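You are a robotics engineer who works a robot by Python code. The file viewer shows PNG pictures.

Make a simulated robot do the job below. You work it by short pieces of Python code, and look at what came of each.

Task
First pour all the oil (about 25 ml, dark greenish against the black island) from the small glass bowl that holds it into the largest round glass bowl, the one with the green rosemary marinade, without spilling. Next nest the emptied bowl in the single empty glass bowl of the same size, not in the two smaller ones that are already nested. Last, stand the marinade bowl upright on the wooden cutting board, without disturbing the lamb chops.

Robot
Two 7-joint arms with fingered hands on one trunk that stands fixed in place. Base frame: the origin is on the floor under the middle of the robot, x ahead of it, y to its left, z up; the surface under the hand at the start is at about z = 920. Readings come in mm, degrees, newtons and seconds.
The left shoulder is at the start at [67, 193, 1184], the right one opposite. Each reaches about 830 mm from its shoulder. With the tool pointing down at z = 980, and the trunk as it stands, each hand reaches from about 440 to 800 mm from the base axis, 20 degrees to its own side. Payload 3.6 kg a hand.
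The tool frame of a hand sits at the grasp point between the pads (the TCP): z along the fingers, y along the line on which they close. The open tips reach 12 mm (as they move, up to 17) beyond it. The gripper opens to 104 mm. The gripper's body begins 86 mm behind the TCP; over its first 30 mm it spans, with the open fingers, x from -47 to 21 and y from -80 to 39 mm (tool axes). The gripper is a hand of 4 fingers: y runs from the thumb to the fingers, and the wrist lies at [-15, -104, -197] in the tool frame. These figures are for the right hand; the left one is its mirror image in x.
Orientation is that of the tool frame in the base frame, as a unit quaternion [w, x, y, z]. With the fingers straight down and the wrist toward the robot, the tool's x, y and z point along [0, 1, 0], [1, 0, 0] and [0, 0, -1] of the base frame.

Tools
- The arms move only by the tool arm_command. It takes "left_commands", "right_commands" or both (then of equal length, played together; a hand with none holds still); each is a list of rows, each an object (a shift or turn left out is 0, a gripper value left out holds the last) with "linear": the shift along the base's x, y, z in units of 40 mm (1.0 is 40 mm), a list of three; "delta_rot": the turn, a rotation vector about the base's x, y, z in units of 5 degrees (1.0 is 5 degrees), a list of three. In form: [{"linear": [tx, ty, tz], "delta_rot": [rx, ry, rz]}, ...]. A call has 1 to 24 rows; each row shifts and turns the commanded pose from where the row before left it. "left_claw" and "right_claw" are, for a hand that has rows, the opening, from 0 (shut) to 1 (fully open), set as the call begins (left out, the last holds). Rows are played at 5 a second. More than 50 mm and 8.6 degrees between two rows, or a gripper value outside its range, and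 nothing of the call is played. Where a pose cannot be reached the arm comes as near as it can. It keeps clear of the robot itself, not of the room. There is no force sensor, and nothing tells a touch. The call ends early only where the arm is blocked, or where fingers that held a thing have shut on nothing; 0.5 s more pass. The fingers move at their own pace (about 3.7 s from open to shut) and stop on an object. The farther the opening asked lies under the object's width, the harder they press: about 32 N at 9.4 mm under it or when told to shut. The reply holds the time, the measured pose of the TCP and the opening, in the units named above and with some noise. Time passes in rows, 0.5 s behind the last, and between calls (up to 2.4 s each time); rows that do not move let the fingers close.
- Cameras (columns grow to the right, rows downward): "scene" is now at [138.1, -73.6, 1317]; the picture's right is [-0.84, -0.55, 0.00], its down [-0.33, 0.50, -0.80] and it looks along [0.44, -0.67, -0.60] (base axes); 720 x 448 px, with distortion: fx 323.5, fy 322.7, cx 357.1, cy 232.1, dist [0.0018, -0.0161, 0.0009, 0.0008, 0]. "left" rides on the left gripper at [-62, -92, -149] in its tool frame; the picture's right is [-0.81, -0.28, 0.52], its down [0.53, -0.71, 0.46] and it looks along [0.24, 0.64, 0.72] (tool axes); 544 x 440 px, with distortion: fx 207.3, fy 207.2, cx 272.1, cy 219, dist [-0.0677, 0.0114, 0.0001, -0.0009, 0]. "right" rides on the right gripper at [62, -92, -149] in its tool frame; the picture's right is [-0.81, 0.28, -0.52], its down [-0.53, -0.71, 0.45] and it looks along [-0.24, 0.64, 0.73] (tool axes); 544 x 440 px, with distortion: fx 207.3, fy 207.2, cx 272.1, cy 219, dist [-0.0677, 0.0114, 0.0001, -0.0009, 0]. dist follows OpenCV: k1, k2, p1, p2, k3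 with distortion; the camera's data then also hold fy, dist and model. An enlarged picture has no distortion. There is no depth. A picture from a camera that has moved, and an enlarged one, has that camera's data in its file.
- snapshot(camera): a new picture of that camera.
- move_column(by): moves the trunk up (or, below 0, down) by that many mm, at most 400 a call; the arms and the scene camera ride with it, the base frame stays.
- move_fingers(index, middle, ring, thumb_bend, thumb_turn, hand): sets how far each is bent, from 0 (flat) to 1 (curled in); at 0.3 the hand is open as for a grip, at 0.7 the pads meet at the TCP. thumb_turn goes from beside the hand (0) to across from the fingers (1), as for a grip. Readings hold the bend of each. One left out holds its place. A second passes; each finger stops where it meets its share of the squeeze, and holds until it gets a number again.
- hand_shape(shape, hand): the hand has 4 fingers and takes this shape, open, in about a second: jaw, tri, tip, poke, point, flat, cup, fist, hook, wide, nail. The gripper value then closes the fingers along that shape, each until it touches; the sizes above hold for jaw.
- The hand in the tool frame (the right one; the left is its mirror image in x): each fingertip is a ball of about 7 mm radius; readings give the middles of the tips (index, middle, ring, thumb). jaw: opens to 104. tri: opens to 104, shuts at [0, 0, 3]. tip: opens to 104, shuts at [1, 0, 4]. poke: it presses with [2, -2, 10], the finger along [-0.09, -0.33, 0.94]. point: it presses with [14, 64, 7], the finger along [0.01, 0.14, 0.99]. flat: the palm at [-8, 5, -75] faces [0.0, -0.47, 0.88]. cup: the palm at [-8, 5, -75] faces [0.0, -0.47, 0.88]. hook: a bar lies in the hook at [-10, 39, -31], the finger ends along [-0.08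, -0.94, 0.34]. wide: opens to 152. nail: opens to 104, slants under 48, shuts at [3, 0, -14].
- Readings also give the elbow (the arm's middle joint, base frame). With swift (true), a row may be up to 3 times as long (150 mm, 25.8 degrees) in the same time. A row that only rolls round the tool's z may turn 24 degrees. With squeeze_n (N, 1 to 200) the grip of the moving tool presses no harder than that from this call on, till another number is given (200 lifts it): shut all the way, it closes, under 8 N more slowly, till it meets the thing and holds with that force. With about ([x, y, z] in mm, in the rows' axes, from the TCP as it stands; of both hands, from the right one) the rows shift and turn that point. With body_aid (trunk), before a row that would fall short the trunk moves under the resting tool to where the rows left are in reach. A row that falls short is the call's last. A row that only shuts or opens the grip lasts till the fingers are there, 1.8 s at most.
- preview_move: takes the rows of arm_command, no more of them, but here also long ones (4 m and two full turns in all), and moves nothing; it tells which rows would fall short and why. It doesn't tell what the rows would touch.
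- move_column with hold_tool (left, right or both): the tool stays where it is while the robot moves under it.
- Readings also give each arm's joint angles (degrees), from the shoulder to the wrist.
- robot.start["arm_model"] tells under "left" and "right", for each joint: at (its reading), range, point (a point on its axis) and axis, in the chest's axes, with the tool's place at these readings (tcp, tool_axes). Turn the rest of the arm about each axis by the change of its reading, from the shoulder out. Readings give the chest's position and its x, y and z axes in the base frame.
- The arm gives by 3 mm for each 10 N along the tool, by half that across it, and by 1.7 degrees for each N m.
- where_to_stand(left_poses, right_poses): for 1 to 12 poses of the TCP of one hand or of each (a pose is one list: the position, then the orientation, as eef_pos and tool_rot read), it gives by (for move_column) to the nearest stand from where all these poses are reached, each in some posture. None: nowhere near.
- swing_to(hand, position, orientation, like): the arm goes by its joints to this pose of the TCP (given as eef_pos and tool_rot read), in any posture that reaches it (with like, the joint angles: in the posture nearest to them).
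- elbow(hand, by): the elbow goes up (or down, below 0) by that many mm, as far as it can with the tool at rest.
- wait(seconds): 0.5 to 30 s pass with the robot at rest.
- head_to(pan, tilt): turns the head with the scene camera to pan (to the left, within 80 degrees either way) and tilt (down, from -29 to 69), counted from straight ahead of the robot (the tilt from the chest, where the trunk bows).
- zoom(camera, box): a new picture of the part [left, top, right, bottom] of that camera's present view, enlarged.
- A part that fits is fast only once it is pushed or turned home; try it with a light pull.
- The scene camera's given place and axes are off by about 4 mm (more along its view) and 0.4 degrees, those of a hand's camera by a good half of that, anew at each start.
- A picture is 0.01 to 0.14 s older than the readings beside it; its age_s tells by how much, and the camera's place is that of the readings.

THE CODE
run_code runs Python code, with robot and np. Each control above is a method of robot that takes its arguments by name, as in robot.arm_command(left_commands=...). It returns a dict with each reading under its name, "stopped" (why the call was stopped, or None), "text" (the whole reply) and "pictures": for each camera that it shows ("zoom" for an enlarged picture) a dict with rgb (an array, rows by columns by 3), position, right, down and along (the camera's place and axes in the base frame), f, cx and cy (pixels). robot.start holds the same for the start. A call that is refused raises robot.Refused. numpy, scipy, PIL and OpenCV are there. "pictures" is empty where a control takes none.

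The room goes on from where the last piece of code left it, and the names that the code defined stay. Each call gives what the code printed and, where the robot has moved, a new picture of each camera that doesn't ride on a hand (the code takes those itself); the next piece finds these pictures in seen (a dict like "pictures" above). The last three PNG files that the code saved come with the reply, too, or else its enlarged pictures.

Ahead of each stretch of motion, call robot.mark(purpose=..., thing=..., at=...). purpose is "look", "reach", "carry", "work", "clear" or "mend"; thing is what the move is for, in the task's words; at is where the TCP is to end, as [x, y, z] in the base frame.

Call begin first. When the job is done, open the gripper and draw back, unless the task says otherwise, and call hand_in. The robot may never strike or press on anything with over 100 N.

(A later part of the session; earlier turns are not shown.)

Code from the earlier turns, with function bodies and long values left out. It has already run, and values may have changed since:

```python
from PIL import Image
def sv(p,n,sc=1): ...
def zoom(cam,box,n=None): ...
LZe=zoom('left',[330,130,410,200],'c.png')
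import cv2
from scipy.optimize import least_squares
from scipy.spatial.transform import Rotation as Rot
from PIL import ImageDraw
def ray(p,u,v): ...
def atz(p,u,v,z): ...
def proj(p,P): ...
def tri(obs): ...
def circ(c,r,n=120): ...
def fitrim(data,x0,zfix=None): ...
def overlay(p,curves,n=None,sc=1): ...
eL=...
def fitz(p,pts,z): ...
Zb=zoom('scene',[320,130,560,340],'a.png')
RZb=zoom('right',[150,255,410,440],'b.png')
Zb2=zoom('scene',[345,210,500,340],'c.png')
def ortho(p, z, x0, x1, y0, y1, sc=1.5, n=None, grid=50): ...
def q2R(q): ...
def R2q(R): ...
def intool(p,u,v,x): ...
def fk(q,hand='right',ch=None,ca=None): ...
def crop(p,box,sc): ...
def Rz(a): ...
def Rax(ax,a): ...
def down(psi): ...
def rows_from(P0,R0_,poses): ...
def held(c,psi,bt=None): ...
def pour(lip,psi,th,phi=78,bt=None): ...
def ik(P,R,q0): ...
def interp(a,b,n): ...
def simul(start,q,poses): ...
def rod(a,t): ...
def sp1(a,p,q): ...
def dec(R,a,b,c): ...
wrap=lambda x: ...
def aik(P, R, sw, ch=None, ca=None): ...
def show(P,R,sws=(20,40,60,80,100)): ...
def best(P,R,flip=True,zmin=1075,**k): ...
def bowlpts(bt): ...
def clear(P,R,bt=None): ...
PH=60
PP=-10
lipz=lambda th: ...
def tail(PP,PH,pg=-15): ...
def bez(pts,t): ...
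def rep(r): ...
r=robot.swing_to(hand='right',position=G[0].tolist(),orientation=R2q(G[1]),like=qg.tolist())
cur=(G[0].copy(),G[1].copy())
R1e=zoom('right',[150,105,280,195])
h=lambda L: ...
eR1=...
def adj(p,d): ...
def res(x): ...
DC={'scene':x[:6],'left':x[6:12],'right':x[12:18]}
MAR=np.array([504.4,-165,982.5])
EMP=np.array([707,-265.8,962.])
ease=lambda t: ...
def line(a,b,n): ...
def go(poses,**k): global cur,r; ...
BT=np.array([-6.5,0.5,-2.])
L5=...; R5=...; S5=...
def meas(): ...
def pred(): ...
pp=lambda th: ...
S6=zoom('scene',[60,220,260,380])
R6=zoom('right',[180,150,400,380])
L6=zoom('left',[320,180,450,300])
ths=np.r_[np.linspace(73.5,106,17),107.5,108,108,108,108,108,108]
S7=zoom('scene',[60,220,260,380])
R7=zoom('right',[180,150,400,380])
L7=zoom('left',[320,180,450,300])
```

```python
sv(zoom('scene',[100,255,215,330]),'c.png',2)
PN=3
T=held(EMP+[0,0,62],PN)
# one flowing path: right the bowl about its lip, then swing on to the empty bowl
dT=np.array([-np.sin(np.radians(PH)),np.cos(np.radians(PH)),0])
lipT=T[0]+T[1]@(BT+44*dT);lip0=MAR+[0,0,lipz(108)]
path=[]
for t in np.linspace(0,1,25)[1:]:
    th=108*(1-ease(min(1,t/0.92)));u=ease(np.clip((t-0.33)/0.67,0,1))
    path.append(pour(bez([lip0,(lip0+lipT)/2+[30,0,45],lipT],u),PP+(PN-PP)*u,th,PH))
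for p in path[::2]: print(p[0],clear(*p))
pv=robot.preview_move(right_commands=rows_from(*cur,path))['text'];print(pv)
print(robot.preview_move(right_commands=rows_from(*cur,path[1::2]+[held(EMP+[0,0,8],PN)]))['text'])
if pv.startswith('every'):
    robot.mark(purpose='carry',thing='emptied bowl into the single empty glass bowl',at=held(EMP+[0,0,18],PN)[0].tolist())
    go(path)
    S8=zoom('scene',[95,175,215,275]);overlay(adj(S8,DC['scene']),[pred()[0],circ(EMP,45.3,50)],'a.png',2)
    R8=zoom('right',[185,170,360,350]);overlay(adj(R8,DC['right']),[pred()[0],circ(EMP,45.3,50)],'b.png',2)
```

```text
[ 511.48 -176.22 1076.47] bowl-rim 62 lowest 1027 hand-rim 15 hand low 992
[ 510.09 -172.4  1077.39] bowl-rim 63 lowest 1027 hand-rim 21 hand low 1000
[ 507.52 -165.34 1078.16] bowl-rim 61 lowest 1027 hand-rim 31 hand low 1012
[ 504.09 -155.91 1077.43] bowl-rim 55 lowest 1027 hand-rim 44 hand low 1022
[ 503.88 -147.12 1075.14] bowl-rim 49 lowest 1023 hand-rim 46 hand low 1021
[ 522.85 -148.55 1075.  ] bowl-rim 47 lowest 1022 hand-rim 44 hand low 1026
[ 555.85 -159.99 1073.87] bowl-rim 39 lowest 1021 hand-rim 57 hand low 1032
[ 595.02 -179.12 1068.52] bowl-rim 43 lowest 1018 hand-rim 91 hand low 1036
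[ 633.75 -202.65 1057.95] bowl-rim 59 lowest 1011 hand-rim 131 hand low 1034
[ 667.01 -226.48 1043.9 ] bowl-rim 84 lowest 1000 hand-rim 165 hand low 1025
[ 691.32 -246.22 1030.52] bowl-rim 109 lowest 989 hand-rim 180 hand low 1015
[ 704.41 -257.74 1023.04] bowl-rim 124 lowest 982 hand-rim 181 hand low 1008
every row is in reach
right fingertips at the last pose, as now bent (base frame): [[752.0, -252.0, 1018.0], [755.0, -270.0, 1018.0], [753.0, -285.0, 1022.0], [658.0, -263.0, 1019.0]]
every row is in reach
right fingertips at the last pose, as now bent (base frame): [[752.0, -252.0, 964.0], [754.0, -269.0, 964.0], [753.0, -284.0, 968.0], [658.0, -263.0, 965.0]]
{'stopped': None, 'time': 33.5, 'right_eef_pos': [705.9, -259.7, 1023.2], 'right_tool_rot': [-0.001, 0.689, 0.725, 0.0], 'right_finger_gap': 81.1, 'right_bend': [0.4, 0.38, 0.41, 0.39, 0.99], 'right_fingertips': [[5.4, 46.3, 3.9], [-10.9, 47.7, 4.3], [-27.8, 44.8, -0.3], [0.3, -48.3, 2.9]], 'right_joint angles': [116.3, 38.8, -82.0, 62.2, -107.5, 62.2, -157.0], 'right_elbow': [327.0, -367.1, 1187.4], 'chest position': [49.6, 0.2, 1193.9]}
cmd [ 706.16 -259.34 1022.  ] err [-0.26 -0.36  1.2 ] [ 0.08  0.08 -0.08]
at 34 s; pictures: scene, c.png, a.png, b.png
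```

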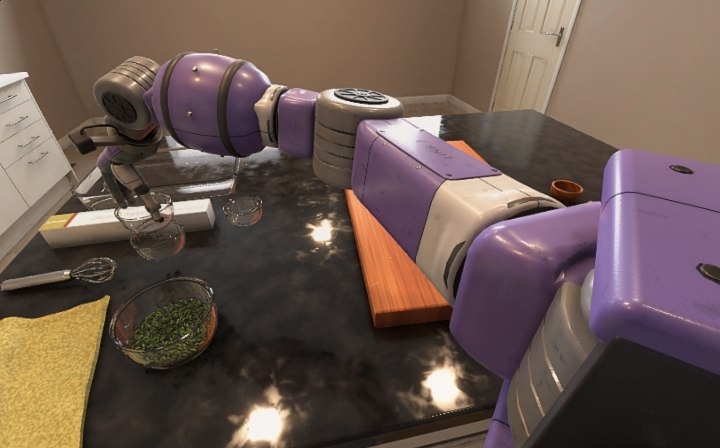

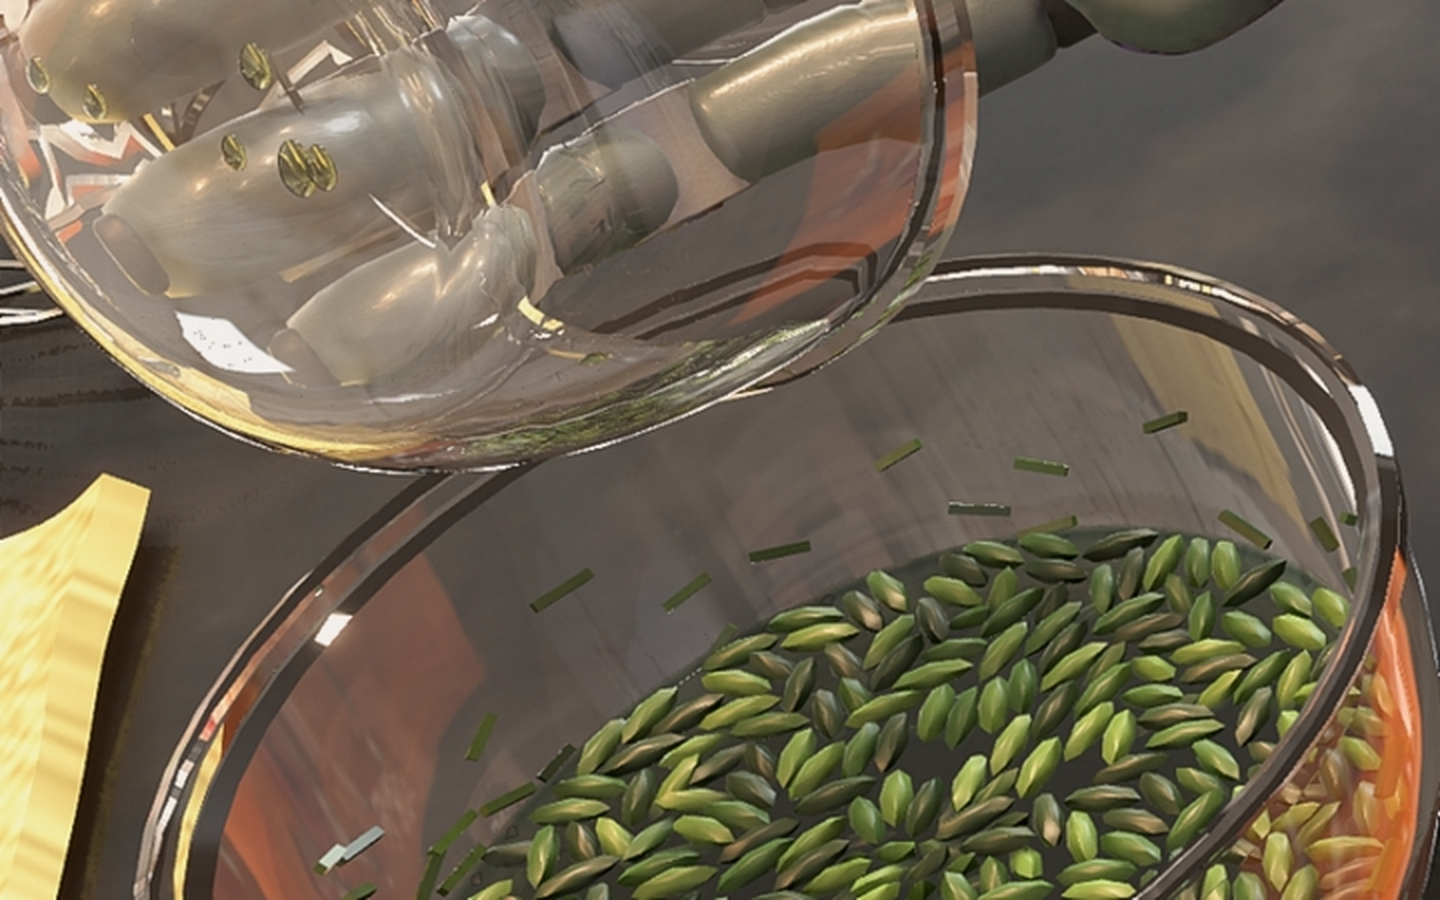

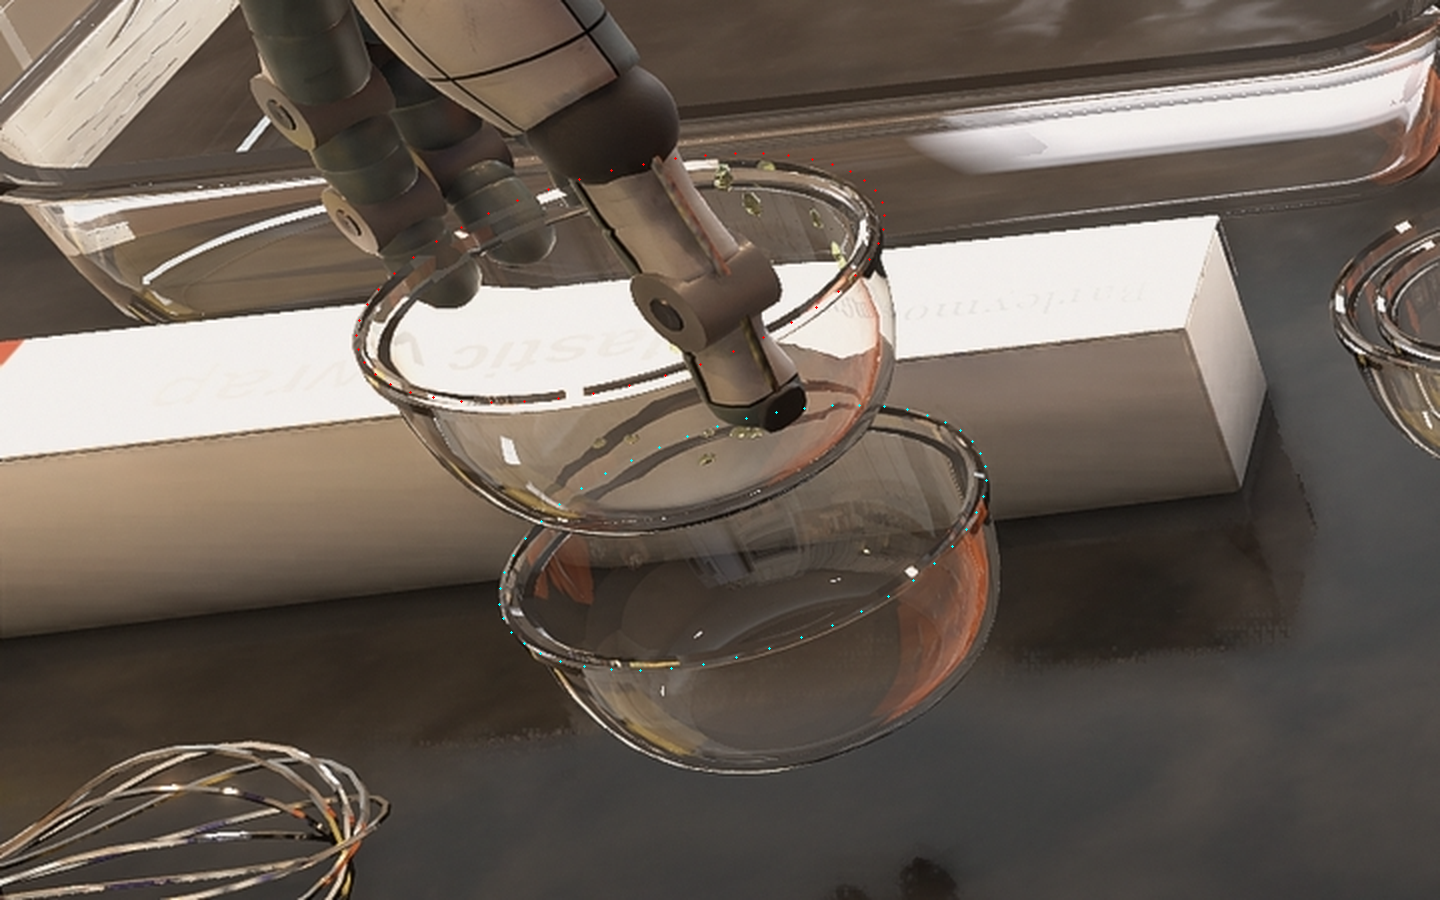

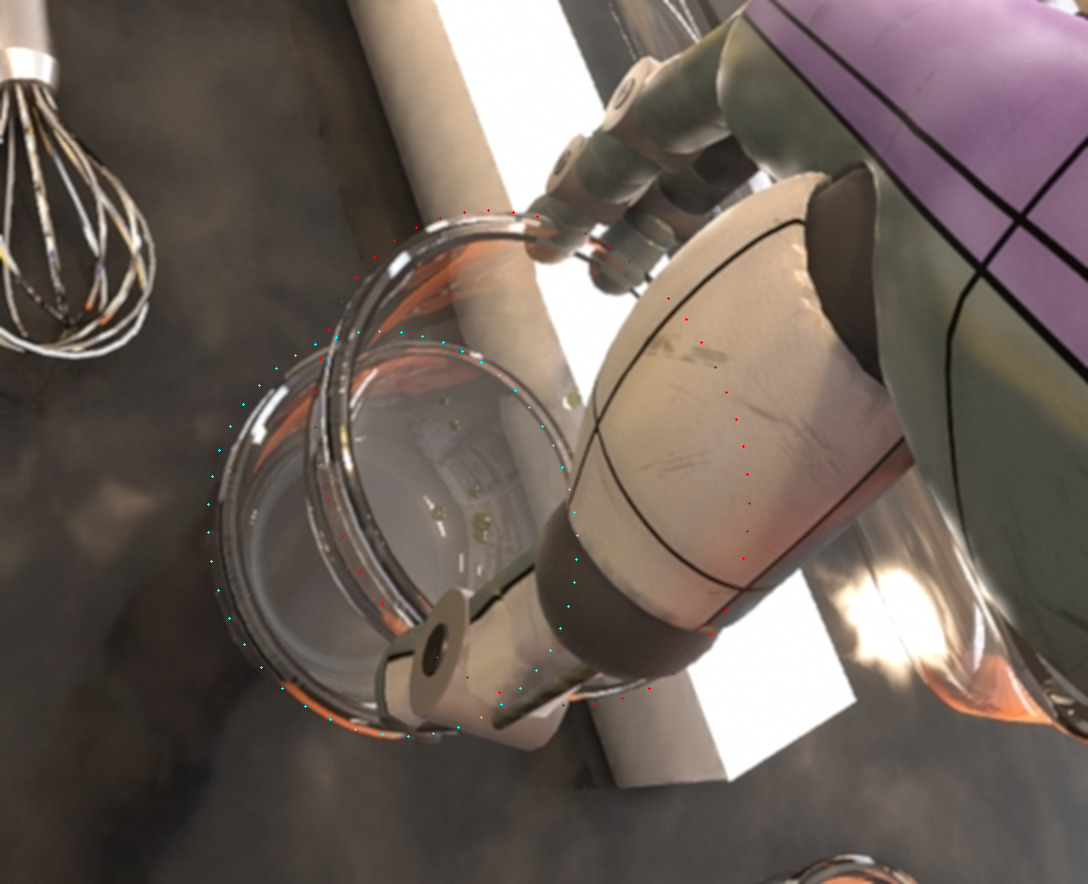

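```python
L8=zoom('left',[325,115,405,190]);overlay(adj(L8,DC['left']),[pred()[0],circ(EMP,45.3,50)],'a.png',2)
def fit3(obs,c0,rad,free=(0,1,2,3,4)):
    x0=np.r_[c0,0,0.];free=list(free)
    def res(y):
        x=x0.copy();x[free]=y
        n=Rot.from_rotvec(np.radians([x[3],x[4],0])).apply([0,0,1]);o=[]
        for p,uv in obs:
            for u,v in uv:
                a,d=ray(p,u,v);X=a+d*((x[:3]-a)@n)/(d@n);e=X-x[:3];t=np.cross(n,e);m=np.cross(t,d);m/=np.linalg.norm(m)
                o.append((np.linalg.norm(e)-(rad-1.8))*abs(m@e)/np.linalg.norm(e)-1.8)
        return o
    s_=least_squares(res,x0[free]);x=x0.copy();x[free]=s_.x;return x,np.abs(s_.fun).mean()
hS=h([(353,345),(363,305),(400,268),(450,233),(560,189),(690,160),(750,159),(810,167),(860,194),(883,235),(868,272),(830,308),(680,380),(600,401),(520,412),(440,410),(380,390)])
hR=h([(319,410),(328,355),(355,295),(400,248),(450,218),(500,213),(535,217),(322,470),(345,540),(385,603),(580,699),(615,692),(645,680)])
tR=h([(216,540),(222,480),(245,420),(285,375),(410,339),(470,346),(520,380),(560,430),(222,590),(245,640),(280,680)])
tS=h([(500,598),(510,555),(890,406),(940,418),(975,445),(990,485),(975,520),(920,575),(830,625),(730,657),(640,669),(570,663),(520,638)])
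print(fit3([(adj(S8,DC['scene']),hS),(adj(R8,DC['right']),hR)],EMP+[0,0,62],45))
print(fit3([(adj(S8,DC['scene']),tS),(adj(R8,DC['right']),tR),(adj(LZe,DC['left']),eL),(adj(R1e,DC['right']),eR1)],EMP,45,(0,1,2)))
print(fit3([(adj(S8,DC['scene']),tS),(adj(R8,DC['right']),tR)],EMP,45))
```

```text
(array([ 707.88, -266.14, 1023.25,    0.85,    0.01]), np.float64(0.4374436312391094))
(array([ 707.61, -266.1 ,  961.97,    0.  ,    0.  ]), np.float64(0.6019465725871284))
(array([ 707.88, -266.8 ,  962.27,    0.14,   -1.05]), np.float64(0.7335613706272731))
at 34 s; pictures: a.png
```

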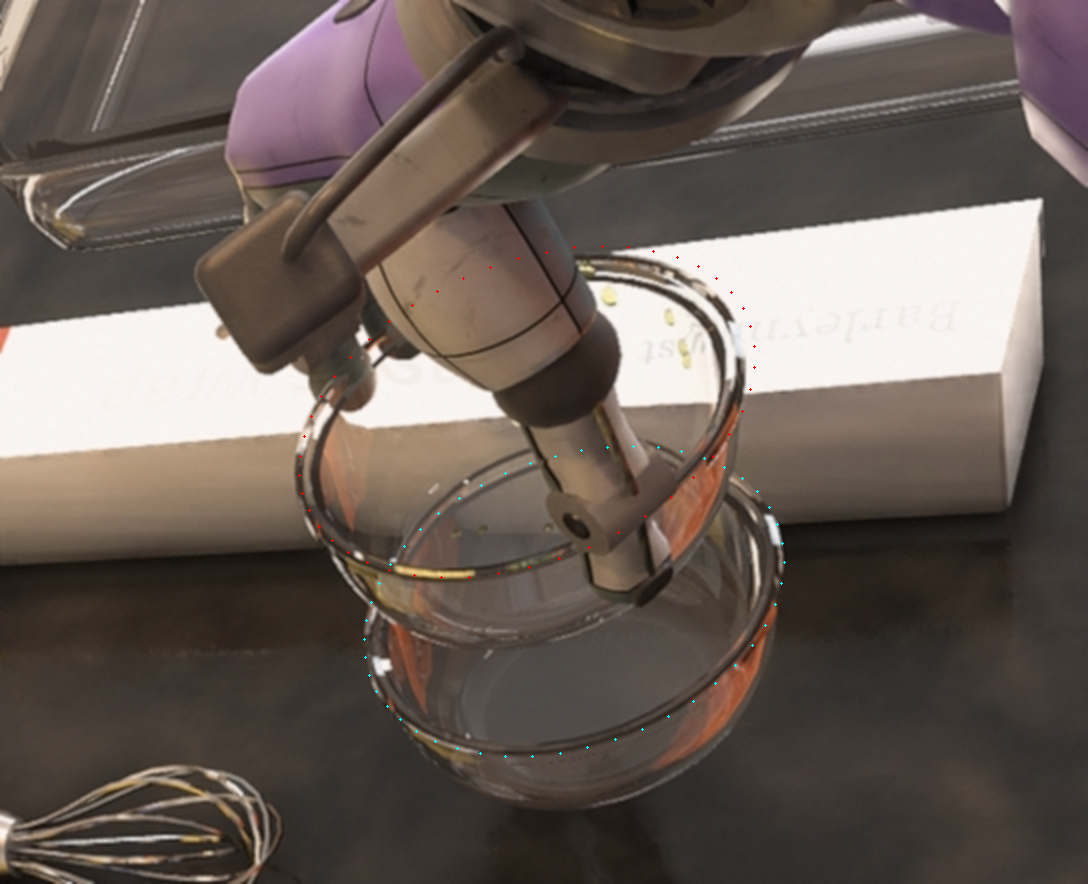

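```python
Rn=Rax([1,0,0],-1)@cur[1]
go(line(cur,(cur[0]+[0,0,-37],Rn),9))
S9=zoom('scene',[105,195,215,275]);overlay(adj(S9,DC['scene']),[pred()[0],circ(EMP,45.3,50)],'a.png',2)
R9=zoom('right',[185,170,360,350]);overlay(adj(R9,DC['right']),[pred()[0],circ(EMP,45.3,50)],'b.png',2)
L9=zoom('left',[325,115,405,190]);overlay(adj(L9,DC['left']),[pred()[0],circ(EMP,45.3,50)],'c.png',2)
```

```text
{'stopped': None, 'time': 35.6, 'right_eef_pos': [706.7, -261.0, 984.2], 'right_tool_rot': [0.007, 0.687, 0.727, -0.008], 'right_finger_gap': 81.1, 'right_bend': [0.4, 0.38, 0.41, 0.39, 0.99], 'right_fingertips': [[5.7, 45.6, 5.1], [-10.9, 47.7, 4.3], [-26.4, 44.7, 0.2], [0.3, -48.3, 2.9]], 'right_joint angles': [112.9, 38.8, -83.2, 62.6, -109.8, 58.6, -156.1], 'right_elbow': [327.6, -368.5, 1168.4], 'chest position': [49.4, 0.2, 1193.9]}
cmd [ 706.16 -259.34  985.  ] err [ 0.54 -1.66 -0.8 ] [-0.22  0.05  0.24]
at 36 s; pictures: scene, a.png, b.png, c.png
```

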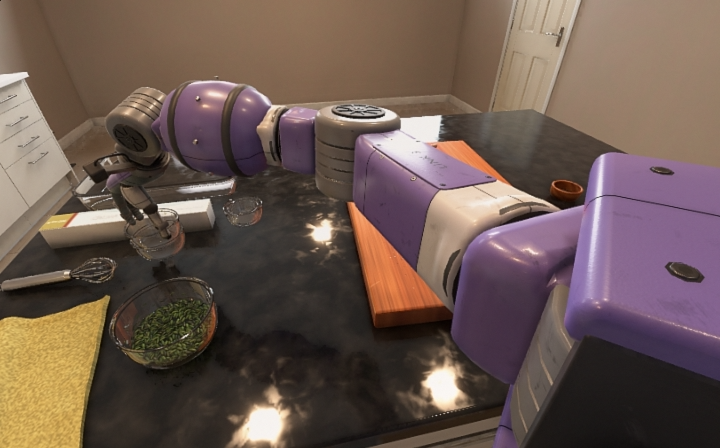

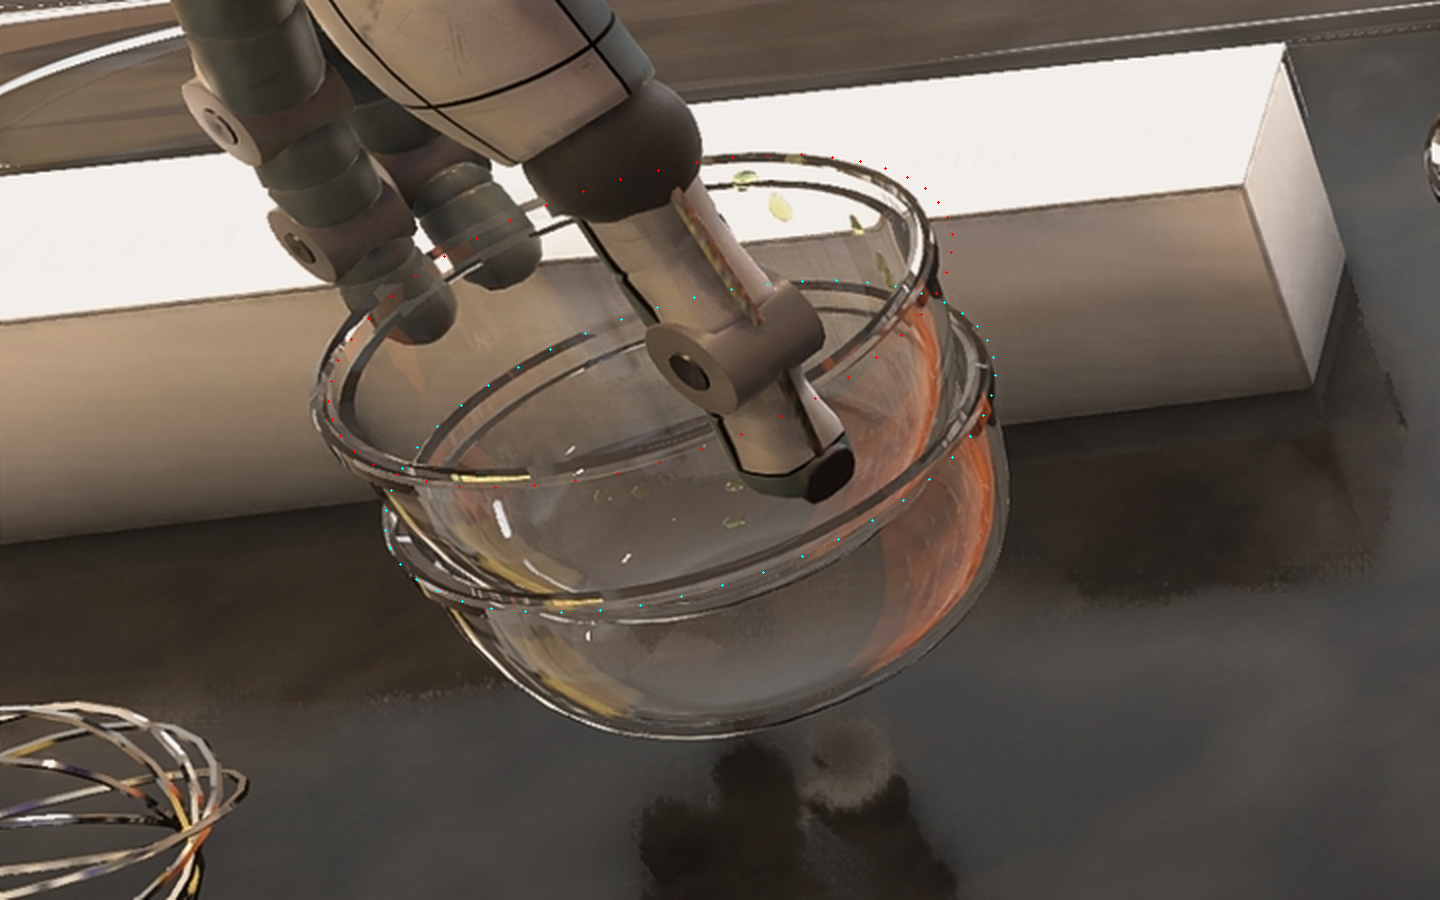

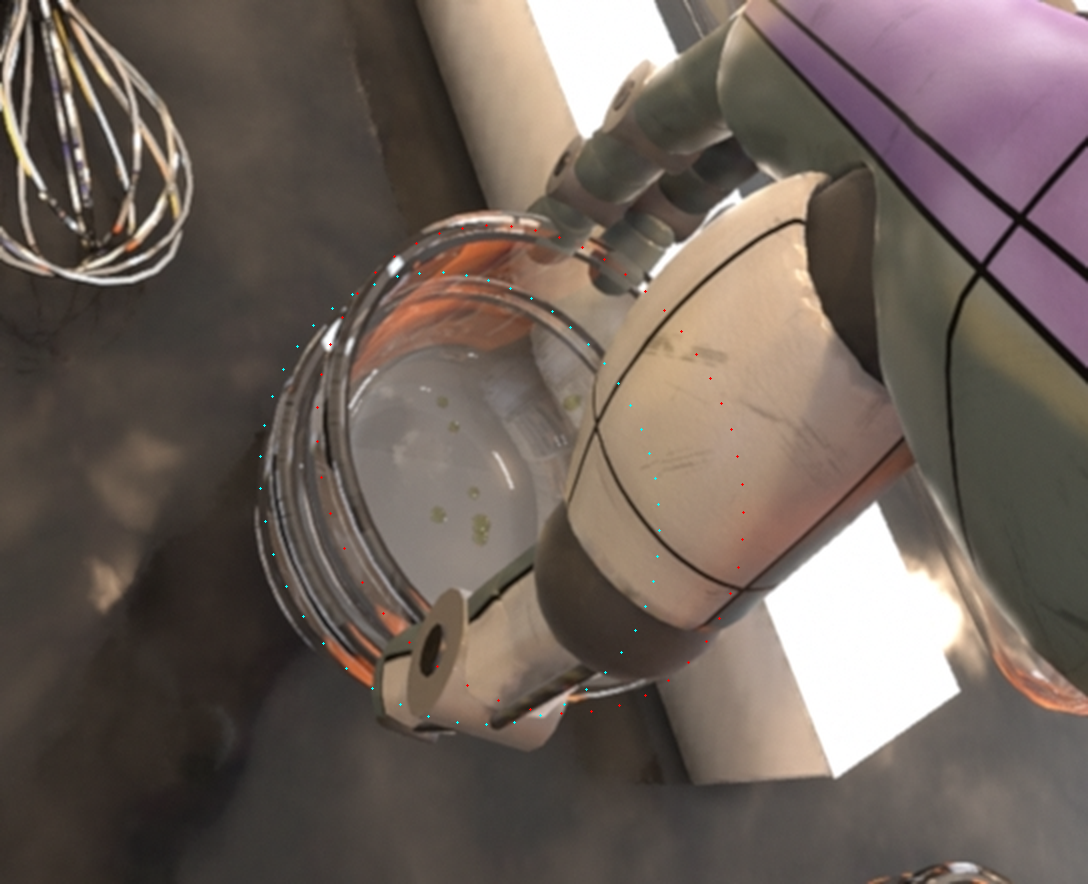

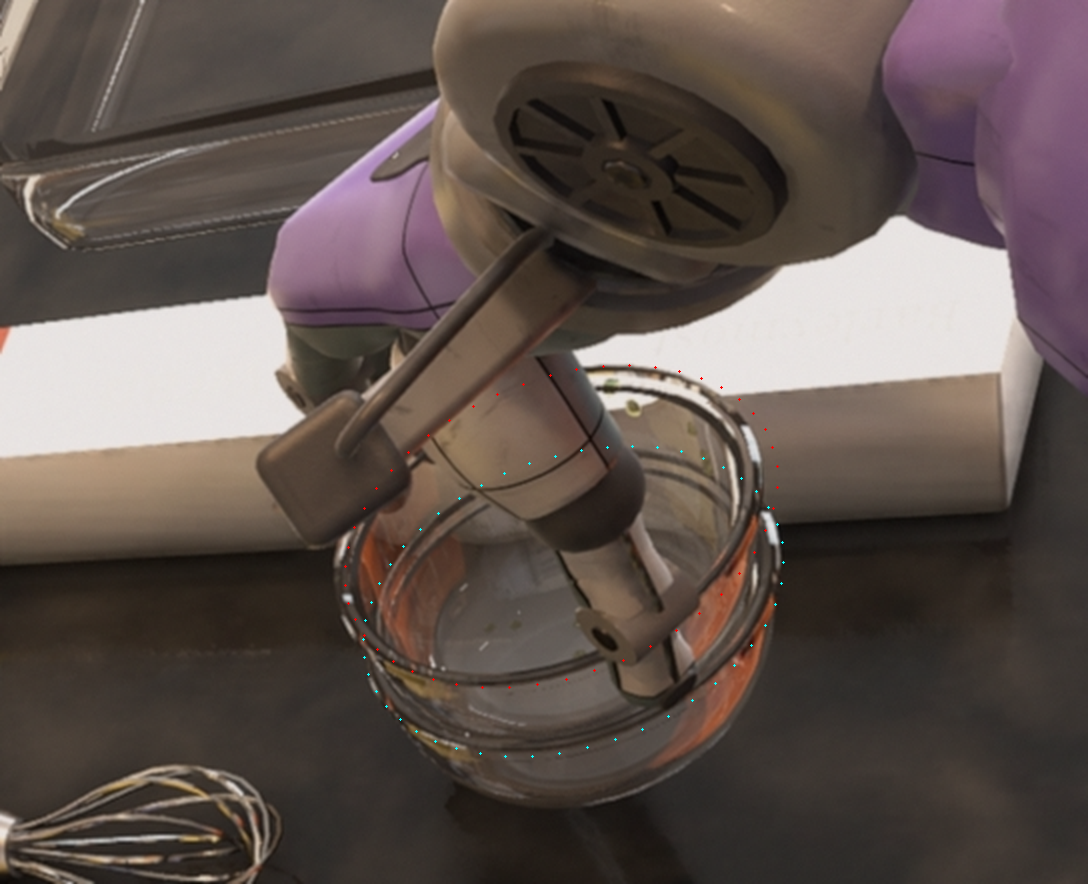

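```python
go(line(cur,(cur[0]+[0,0,-3],cur[1]),2))
S10=zoom('scene',[105,195,215,275]);overlay(adj(S10,DC['scene']),[pred()[0],circ(EMP,45.3,50)],'a.png',2)
R10=zoom('right',[185,170,360,350]);sv(R10,'b.png',2)
def shift(a,b,u,v,w=14):
    g=lambda p:cv2.cvtColor(np.asarray(p['rgb']).astype('uint8'),cv2.COLOR_RGB2GRAY)
    q,st,e=cv2.calcOpticalFlowPyrLK(g(a),g(b),np.array([[[u,v]]],'float32'),None,winSize=(2*w+1,2*w+1),maxLevel=2);return q[0,0]-[u,v]
print('scene: thumb joint',shift(S9,S10,345,185),'drop',shift(S9,S10,390,103,8),'rimL',shift(S9,S10,160,200,8),'box',shift(S9,S10,622,93))
print('hand: drop',shift(R9,R10,240,263,6),shift(R9,R10,219,257,6),'rim',shift(R9,R10,198,132,8))
```

```text
{'stopped': None, 'time': 36.3, 'right_eef_pos': [705.0, -260.5, 982.6], 'right_tool_rot': [0.007, 0.687, 0.727, -0.006], 'right_finger_gap': 80.5, 'right_bend': [0.4, 0.38, 0.41, 0.4, 0.99], 'right_fingertips': [[5.7, 45.6, 5.1], [-10.9, 47.7, 4.3], [-26.4, 44.7, 0.2], [0.3, -48.3, 2.9]], 'right_joint angles': [112.7, 39.1, -83.2, 63.0, -109.9, 58.3, -155.9], 'right_elbow': [326.9, -369.9, 1170.7], 'chest position': [49.3, 0.3, 1194.0]}
cmd [ 706.16 -259.34  982.  ] err [-1.16 -1.16  0.6 ] [-0.05 -0.11  0.24]
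scene: thumb joint [5.62 5.03] drop [-89.97  11.79] rimL [5.14 3.47] box [ 0.05 -0.01]
hand: drop [-0.22 -0.6 ] [207.82 215.15] rim [ 0.33 -0.48]
at 36 s; pictures: scene, a.png, b.png
```

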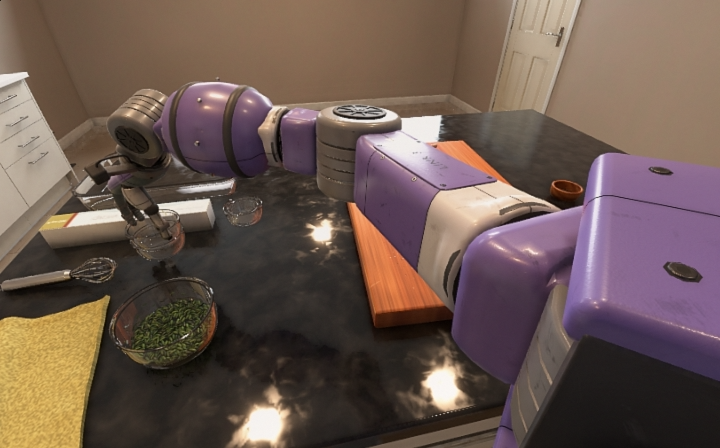

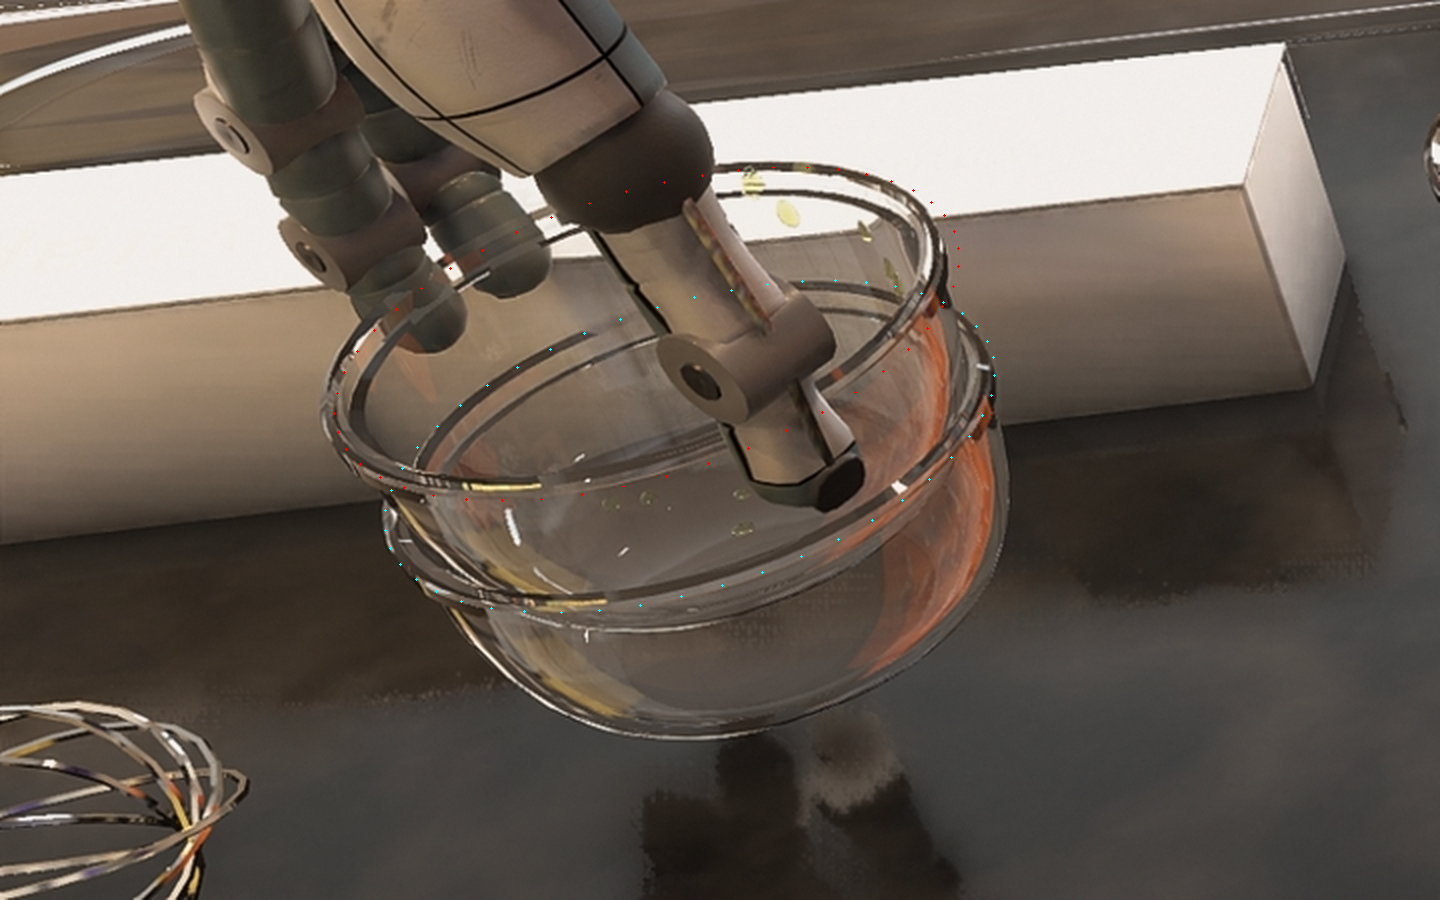

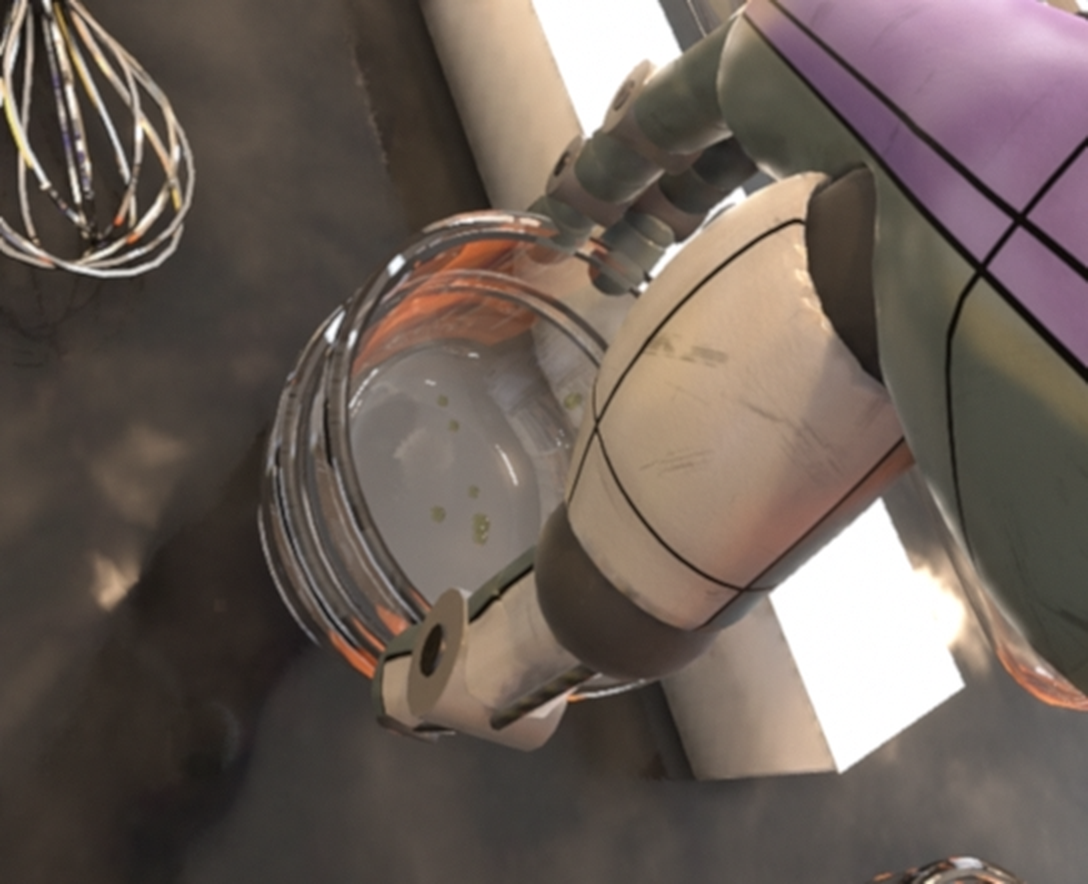

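```python
aS=adj(Zb,DC['scene']);aS2=adj(Zb2,DC['scene']);aR=adj(RZb,DC['right'])
print(tri([(aS2,199,357),(aR,42,159)]),atz(aS2,199,408,920))
for nm,a,b in (('bone4',(436,136),(360,318)),('bone5',(428,104),(402,305)),('bone8',(353,33),(474,214))): print(nm,tri([(aS,*a),(aR,*b)]))
ZB=955
C0=atz(aS2,199,357,ZB);C1=atz(aS,141,39,ZB);print(C0,C1)
tv=(C1-C0)/np.linalg.norm(C1-C0);nv=np.array([tv[1],-tv[0],0]);print(tv,nv)
def bo(p,z,n,cs=(),sc=2.4):
    ts=np.arange(-20,560,1/sc);ns=np.arange(-20,190,1/sc);N,T=np.meshgrid(ns,ts,indexing='ij')
    P=C0+T.ravel()[:,None]*tv+N.ravel()[:,None]*nv;P[:,2]=z
    uv=proj(p,P).astype('float32')
    im=Image.fromarray(cv2.remap(np.asarray(p['rgb']).astype('uint8'),uv[:,0].reshape(N.shape),uv[:,1].reshape(N.shape),cv2.INTER_CUBIC));d=ImageDraw.Draw(im,'RGBA')
    for t in range(0,560,50): d.line([((t+20)*sc,0),((t+20)*sc,999)],fill=(0,0,255,70));d.text(((t+20)*sc+2,2),str(t),fill='cyan')
    for t in (0,50,100,120,150): d.line([(0,(t+20)*sc),(1999,(t+20)*sc)],fill=(0,0,255,70));d.text((2,(t+20)*sc),str(t),fill='cyan')
    for t,nn,rr in cs: d.ellipse([(t+20-rr)*sc,(nn+20-rr)*sc,(t+20+rr)*sc,(nn+20+rr)*sc],outline='green')
    im.save(n)
cs=[(60,55,58),(190,52,58),(322,57,58)]
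bo(aS,ZB,'a.png',cs);bo(aR,ZB,'b.png',cs);bo(aR,ZB+28,'c.png',cs)
```

```text
(array([ 277.7 , -334.24,  954.21]), [0.3, 0.3]) [ 276.86 -335.29  920.  ]
bone4 (array([ 260.22, -727.13,  962.52]), [0.7, 0.7])
bone5 (array([ 288.65, -791.16,  962.79]), [0.5, 0.5])
bone8 (array([ 437.84, -940.16,  961.48]), [1.0, 1.0])
[ 277.08 -333.78  955.  ] [ 674.27 -783.81  955.  ]
[ 0.66 -0.75  0.  ] [-0.75 -0.66  0.  ]
at 36 s; pictures: a.png, b.png, c.png
```

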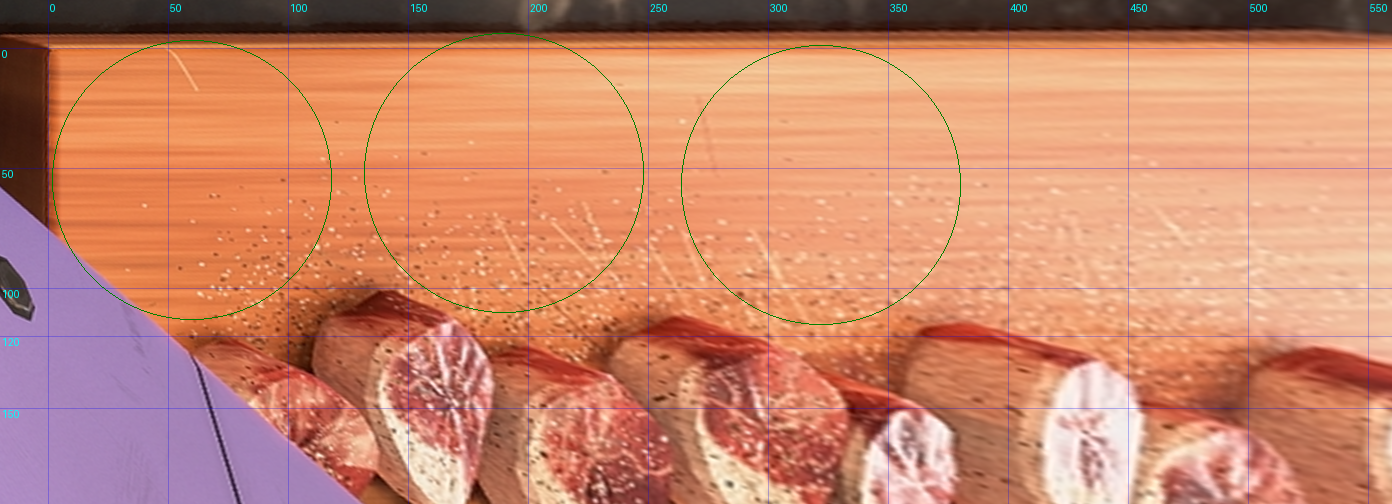

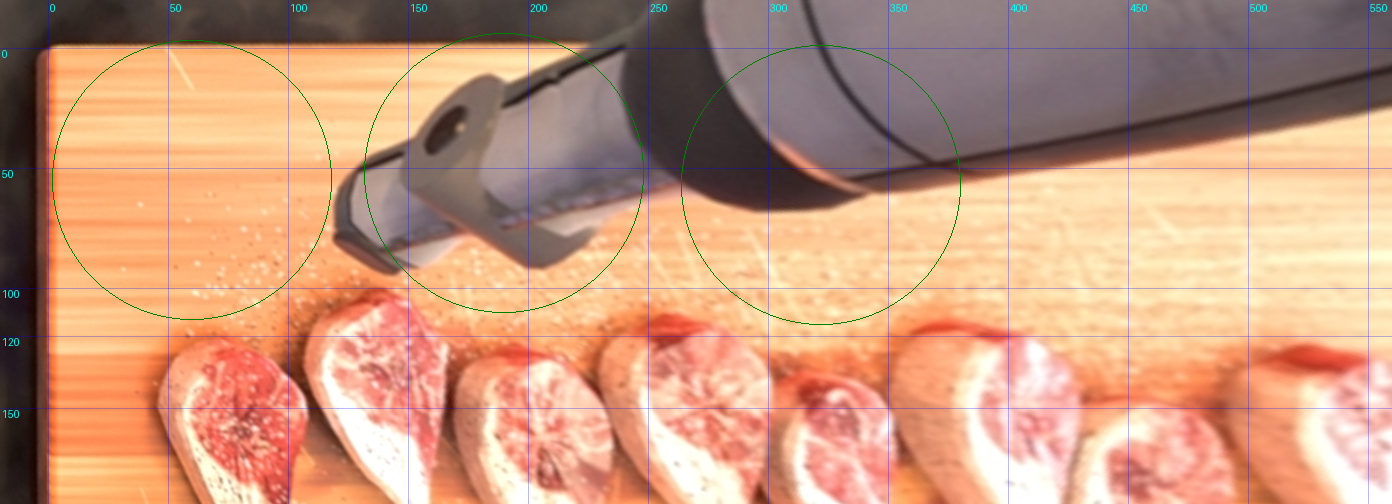

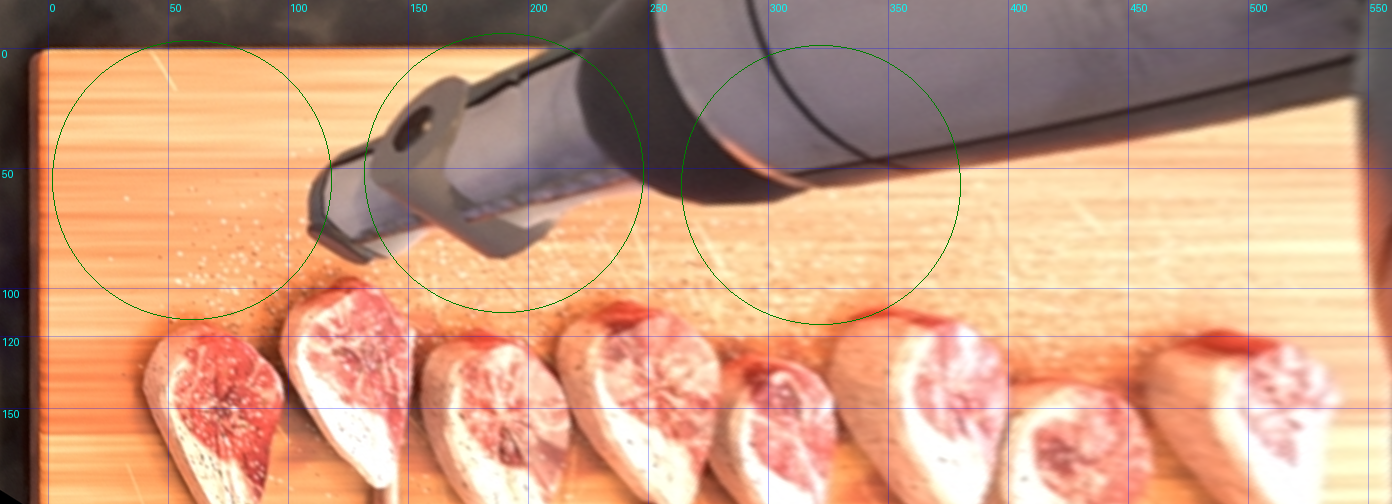

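```python
def pinch(c,psi,lean=27,depth=15):
    o=np.array([np.cos(np.radians(psi)),np.sin(np.radians(psi)),0]);xt=np.cross([0,0,1],o)
    R=Rax(xt,lean)@down(psi)
    return np.array(c)+58.5*o+[0,0,-depth-3]-R@np.array([-3,0,3.]),R
PL=C0+203*tv+57*nv+[0,0,62.5];print(PL)
for psi in (-15,-30,-45):
    print(psi);show(*pinch(MAR+[0,0,70],psi),sws=(80,95,110));show(*pinch(PL+[0,0,40],psi),sws=(80,95))
    poses=[(cur[0]+[0,0,45],cur[1]),pinch(MAR+[0,0,60],psi),pinch(MAR,psi),pinch(MAR+[0,0,70],psi),pinch(PL+[0,0,40],-45),pinch(PL,-45),pinch(PL+[0,0,100],-45)]
    print(robot.preview_move(right_commands=rows_from(*cur,poses))['text'].split('\n')[0])
simul(cur,r['right_joint angles'],poses)
```

```text
[ 368.67 -523.7  1017.5 ]
-15
   sw 80 [118.  38. -77.  81.  80. -98.  56.] | flipped [-100.   98. -124.] el [ 330. -360. 1195.]
   sw 95 [130.  38. -96.  81.  91. -88.  57.] | flipped [ -89.   88. -123.] el [ 323. -362. 1239.]
   sw 110 [ 141.   36. -115.   81.  103.  -78.   56.] | flipped [ -77.   78. -124.] el [ 317. -353. 1283.]
   sw 80 [126.  81. -86.  76.  86. -94.  10.] | flipped [ -94.   94. -170.] el [ 143. -495. 1200.]
   sw 95 [ 169.   77. -140.   76.   98.  -84.    9.] | flipped [ -82.   84. -171.] el [ 137. -492. 1241.]
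every row is in reach
-30
   sw 80 [ 118.   40.  -77.   83.   79. -100.   71.] | flipped [-101.  100. -109.] el [ 322. -373. 1194.]
   sw 95 [130.  41. -97.  83.  90. -90.  72.] | flipped [ -90.   90. -108.] el [ 315. -375. 1240.]
   sw 110 [ 142.   38. -116.   83.  101.  -80.   71.] | flipped [ -79.   80. -109.] el [ 308. -364. 1285.]
   sw 80 [128.  82. -88.  75.  84. -94.  22.] | flipped [ -96.   94. -158.] el [ 137. -497. 1200.]
   sw 95 [ 173.   78. -145.   75.   96.  -85.   22.] | flipped [ -84.   85. -158.] el [ 131. -493. 1241.]
every row is in reach
-45
   sw 80 [ 117.   43.  -77.   87.   79. -103.   86.] | flipped [-101.  103.  -94.] el [ 313. -385. 1193.]
   sw 95 [131.  44. -98.  87.  90. -92.  87.] | flipped [-90.  92. -93.] el [ 305. -387. 1241.]
   sw 110 [ 144.   41. -117.   87.  101.  -82.   86.] | flipped [-79.  82. -94.] el [ 298. -376. 1287.]
   sw 80 [131.  84. -91.  75.  82. -95.  35.] | flipped [ -98.   95. -145.] el [ 128. -499. 1200.]
   sw 95 [-179.   79. -152.   75.   94.  -86.   35.] | flipped [ -86.   86. -145.] el [ 122. -495. 1241.]
every row is in reach
   [ 706. -259. 1027.] [ 117.   38.  -82.   62. -108.   63. -157.] err 0.0 elb [ 329. -363. 1190.] wr [ 603. -276. 1225.]
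   [ 549. -205. 1027.] [120.  44. -83.  87. -98.  99. -93.] err 0.0 elb [ 310. -388. 1202.] wr [ 536. -213. 1250.]
   [ 549. -205.  967.] [ 114.   45.  -85.   89. -102.   93.  -92.] err 0.0 elb [ 308. -391. 1177.] wr [ 536. -213. 1190.]
   [ 549. -205. 1037.] [121.  44. -83.  87. -98. 100. -93.] err 0.0 elb [ 310. -387. 1207.] wr [ 536. -213. 1260.]
   [ 413. -564. 1042.] [ 122.   84.  -81.   75.  -99.   96. -145.] err 0.0 elb [ 129. -499. 1195.] wr [ 400. -572. 1265.]
   [ 413. -564. 1002.] [ 118.   85.  -84.   76.  -98.   89. -144.] err 0.0 elb [ 122. -500. 1189.] wr [ 400. -572. 1225.]
   [ 413. -564. 1102.] [ 130.   80.  -77.   70. -103.  106. -148.] err 0.0 elb [ 147. -494. 1209.] wr [ 400. -572. 1325.]
at 36 s; pictures: scene
```

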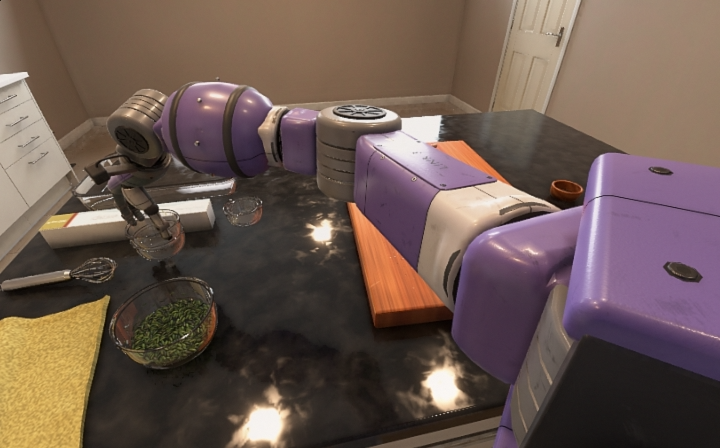

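```python
T=(cur[0]+[0,0,42],cur[1])
robot.mark(purpose='clear',thing='emptied bowl',at=T[0].tolist())
go([cur]*5+line(cur,T,5),right_claw=1.0)
S11=zoom('scene',[105,195,215,275]);overlay(adj(S11,DC['scene']),[circ(EMP+[0,0,22],45.3,50),circ(EMP,45.3,50)],'a.png',2)
R11=zoom('right',[185,170,360,350]);sv(R11,'b.png',2)
L11=zoom('left',[325,115,405,190]);overlay(adj(L11,DC['left']),[circ(EMP+[0,0,22],45.3,50),circ(EMP,45.3,50)],'c.png',2)
```

```text
{'stopped': None, 'time': 39.8, 'right_eef_pos': [705.1, -258.9, 1022.9], 'right_tool_rot': [0.006, 0.687, 0.726, -0.006], 'right_finger_gap': 101.9, 'right_bend': [0.31, 0.3, 0.3, 0.3, 0.97], 'right_fingertips': [[7.3, 58.7, 2.3], [-11.2, 58.9, 3.8], [-27.6, 60.8, 0.7], [0.4, -60.4, 1.8]], 'right_joint angles': [116.6, 38.6, -82.1, 62.5, -108.3, 62.7, -157.2], 'right_elbow': [327.6, -364.2, 1189.0], 'chest position': [49.5, 0.2, 1193.9]}
cmd [ 706.16 -259.34 1024.  ] err [-1.06  0.44 -1.1 ] [ 0.03 -0.02  0.16]
at 40 s; pictures: scene, a.png, b.png, c.png
```

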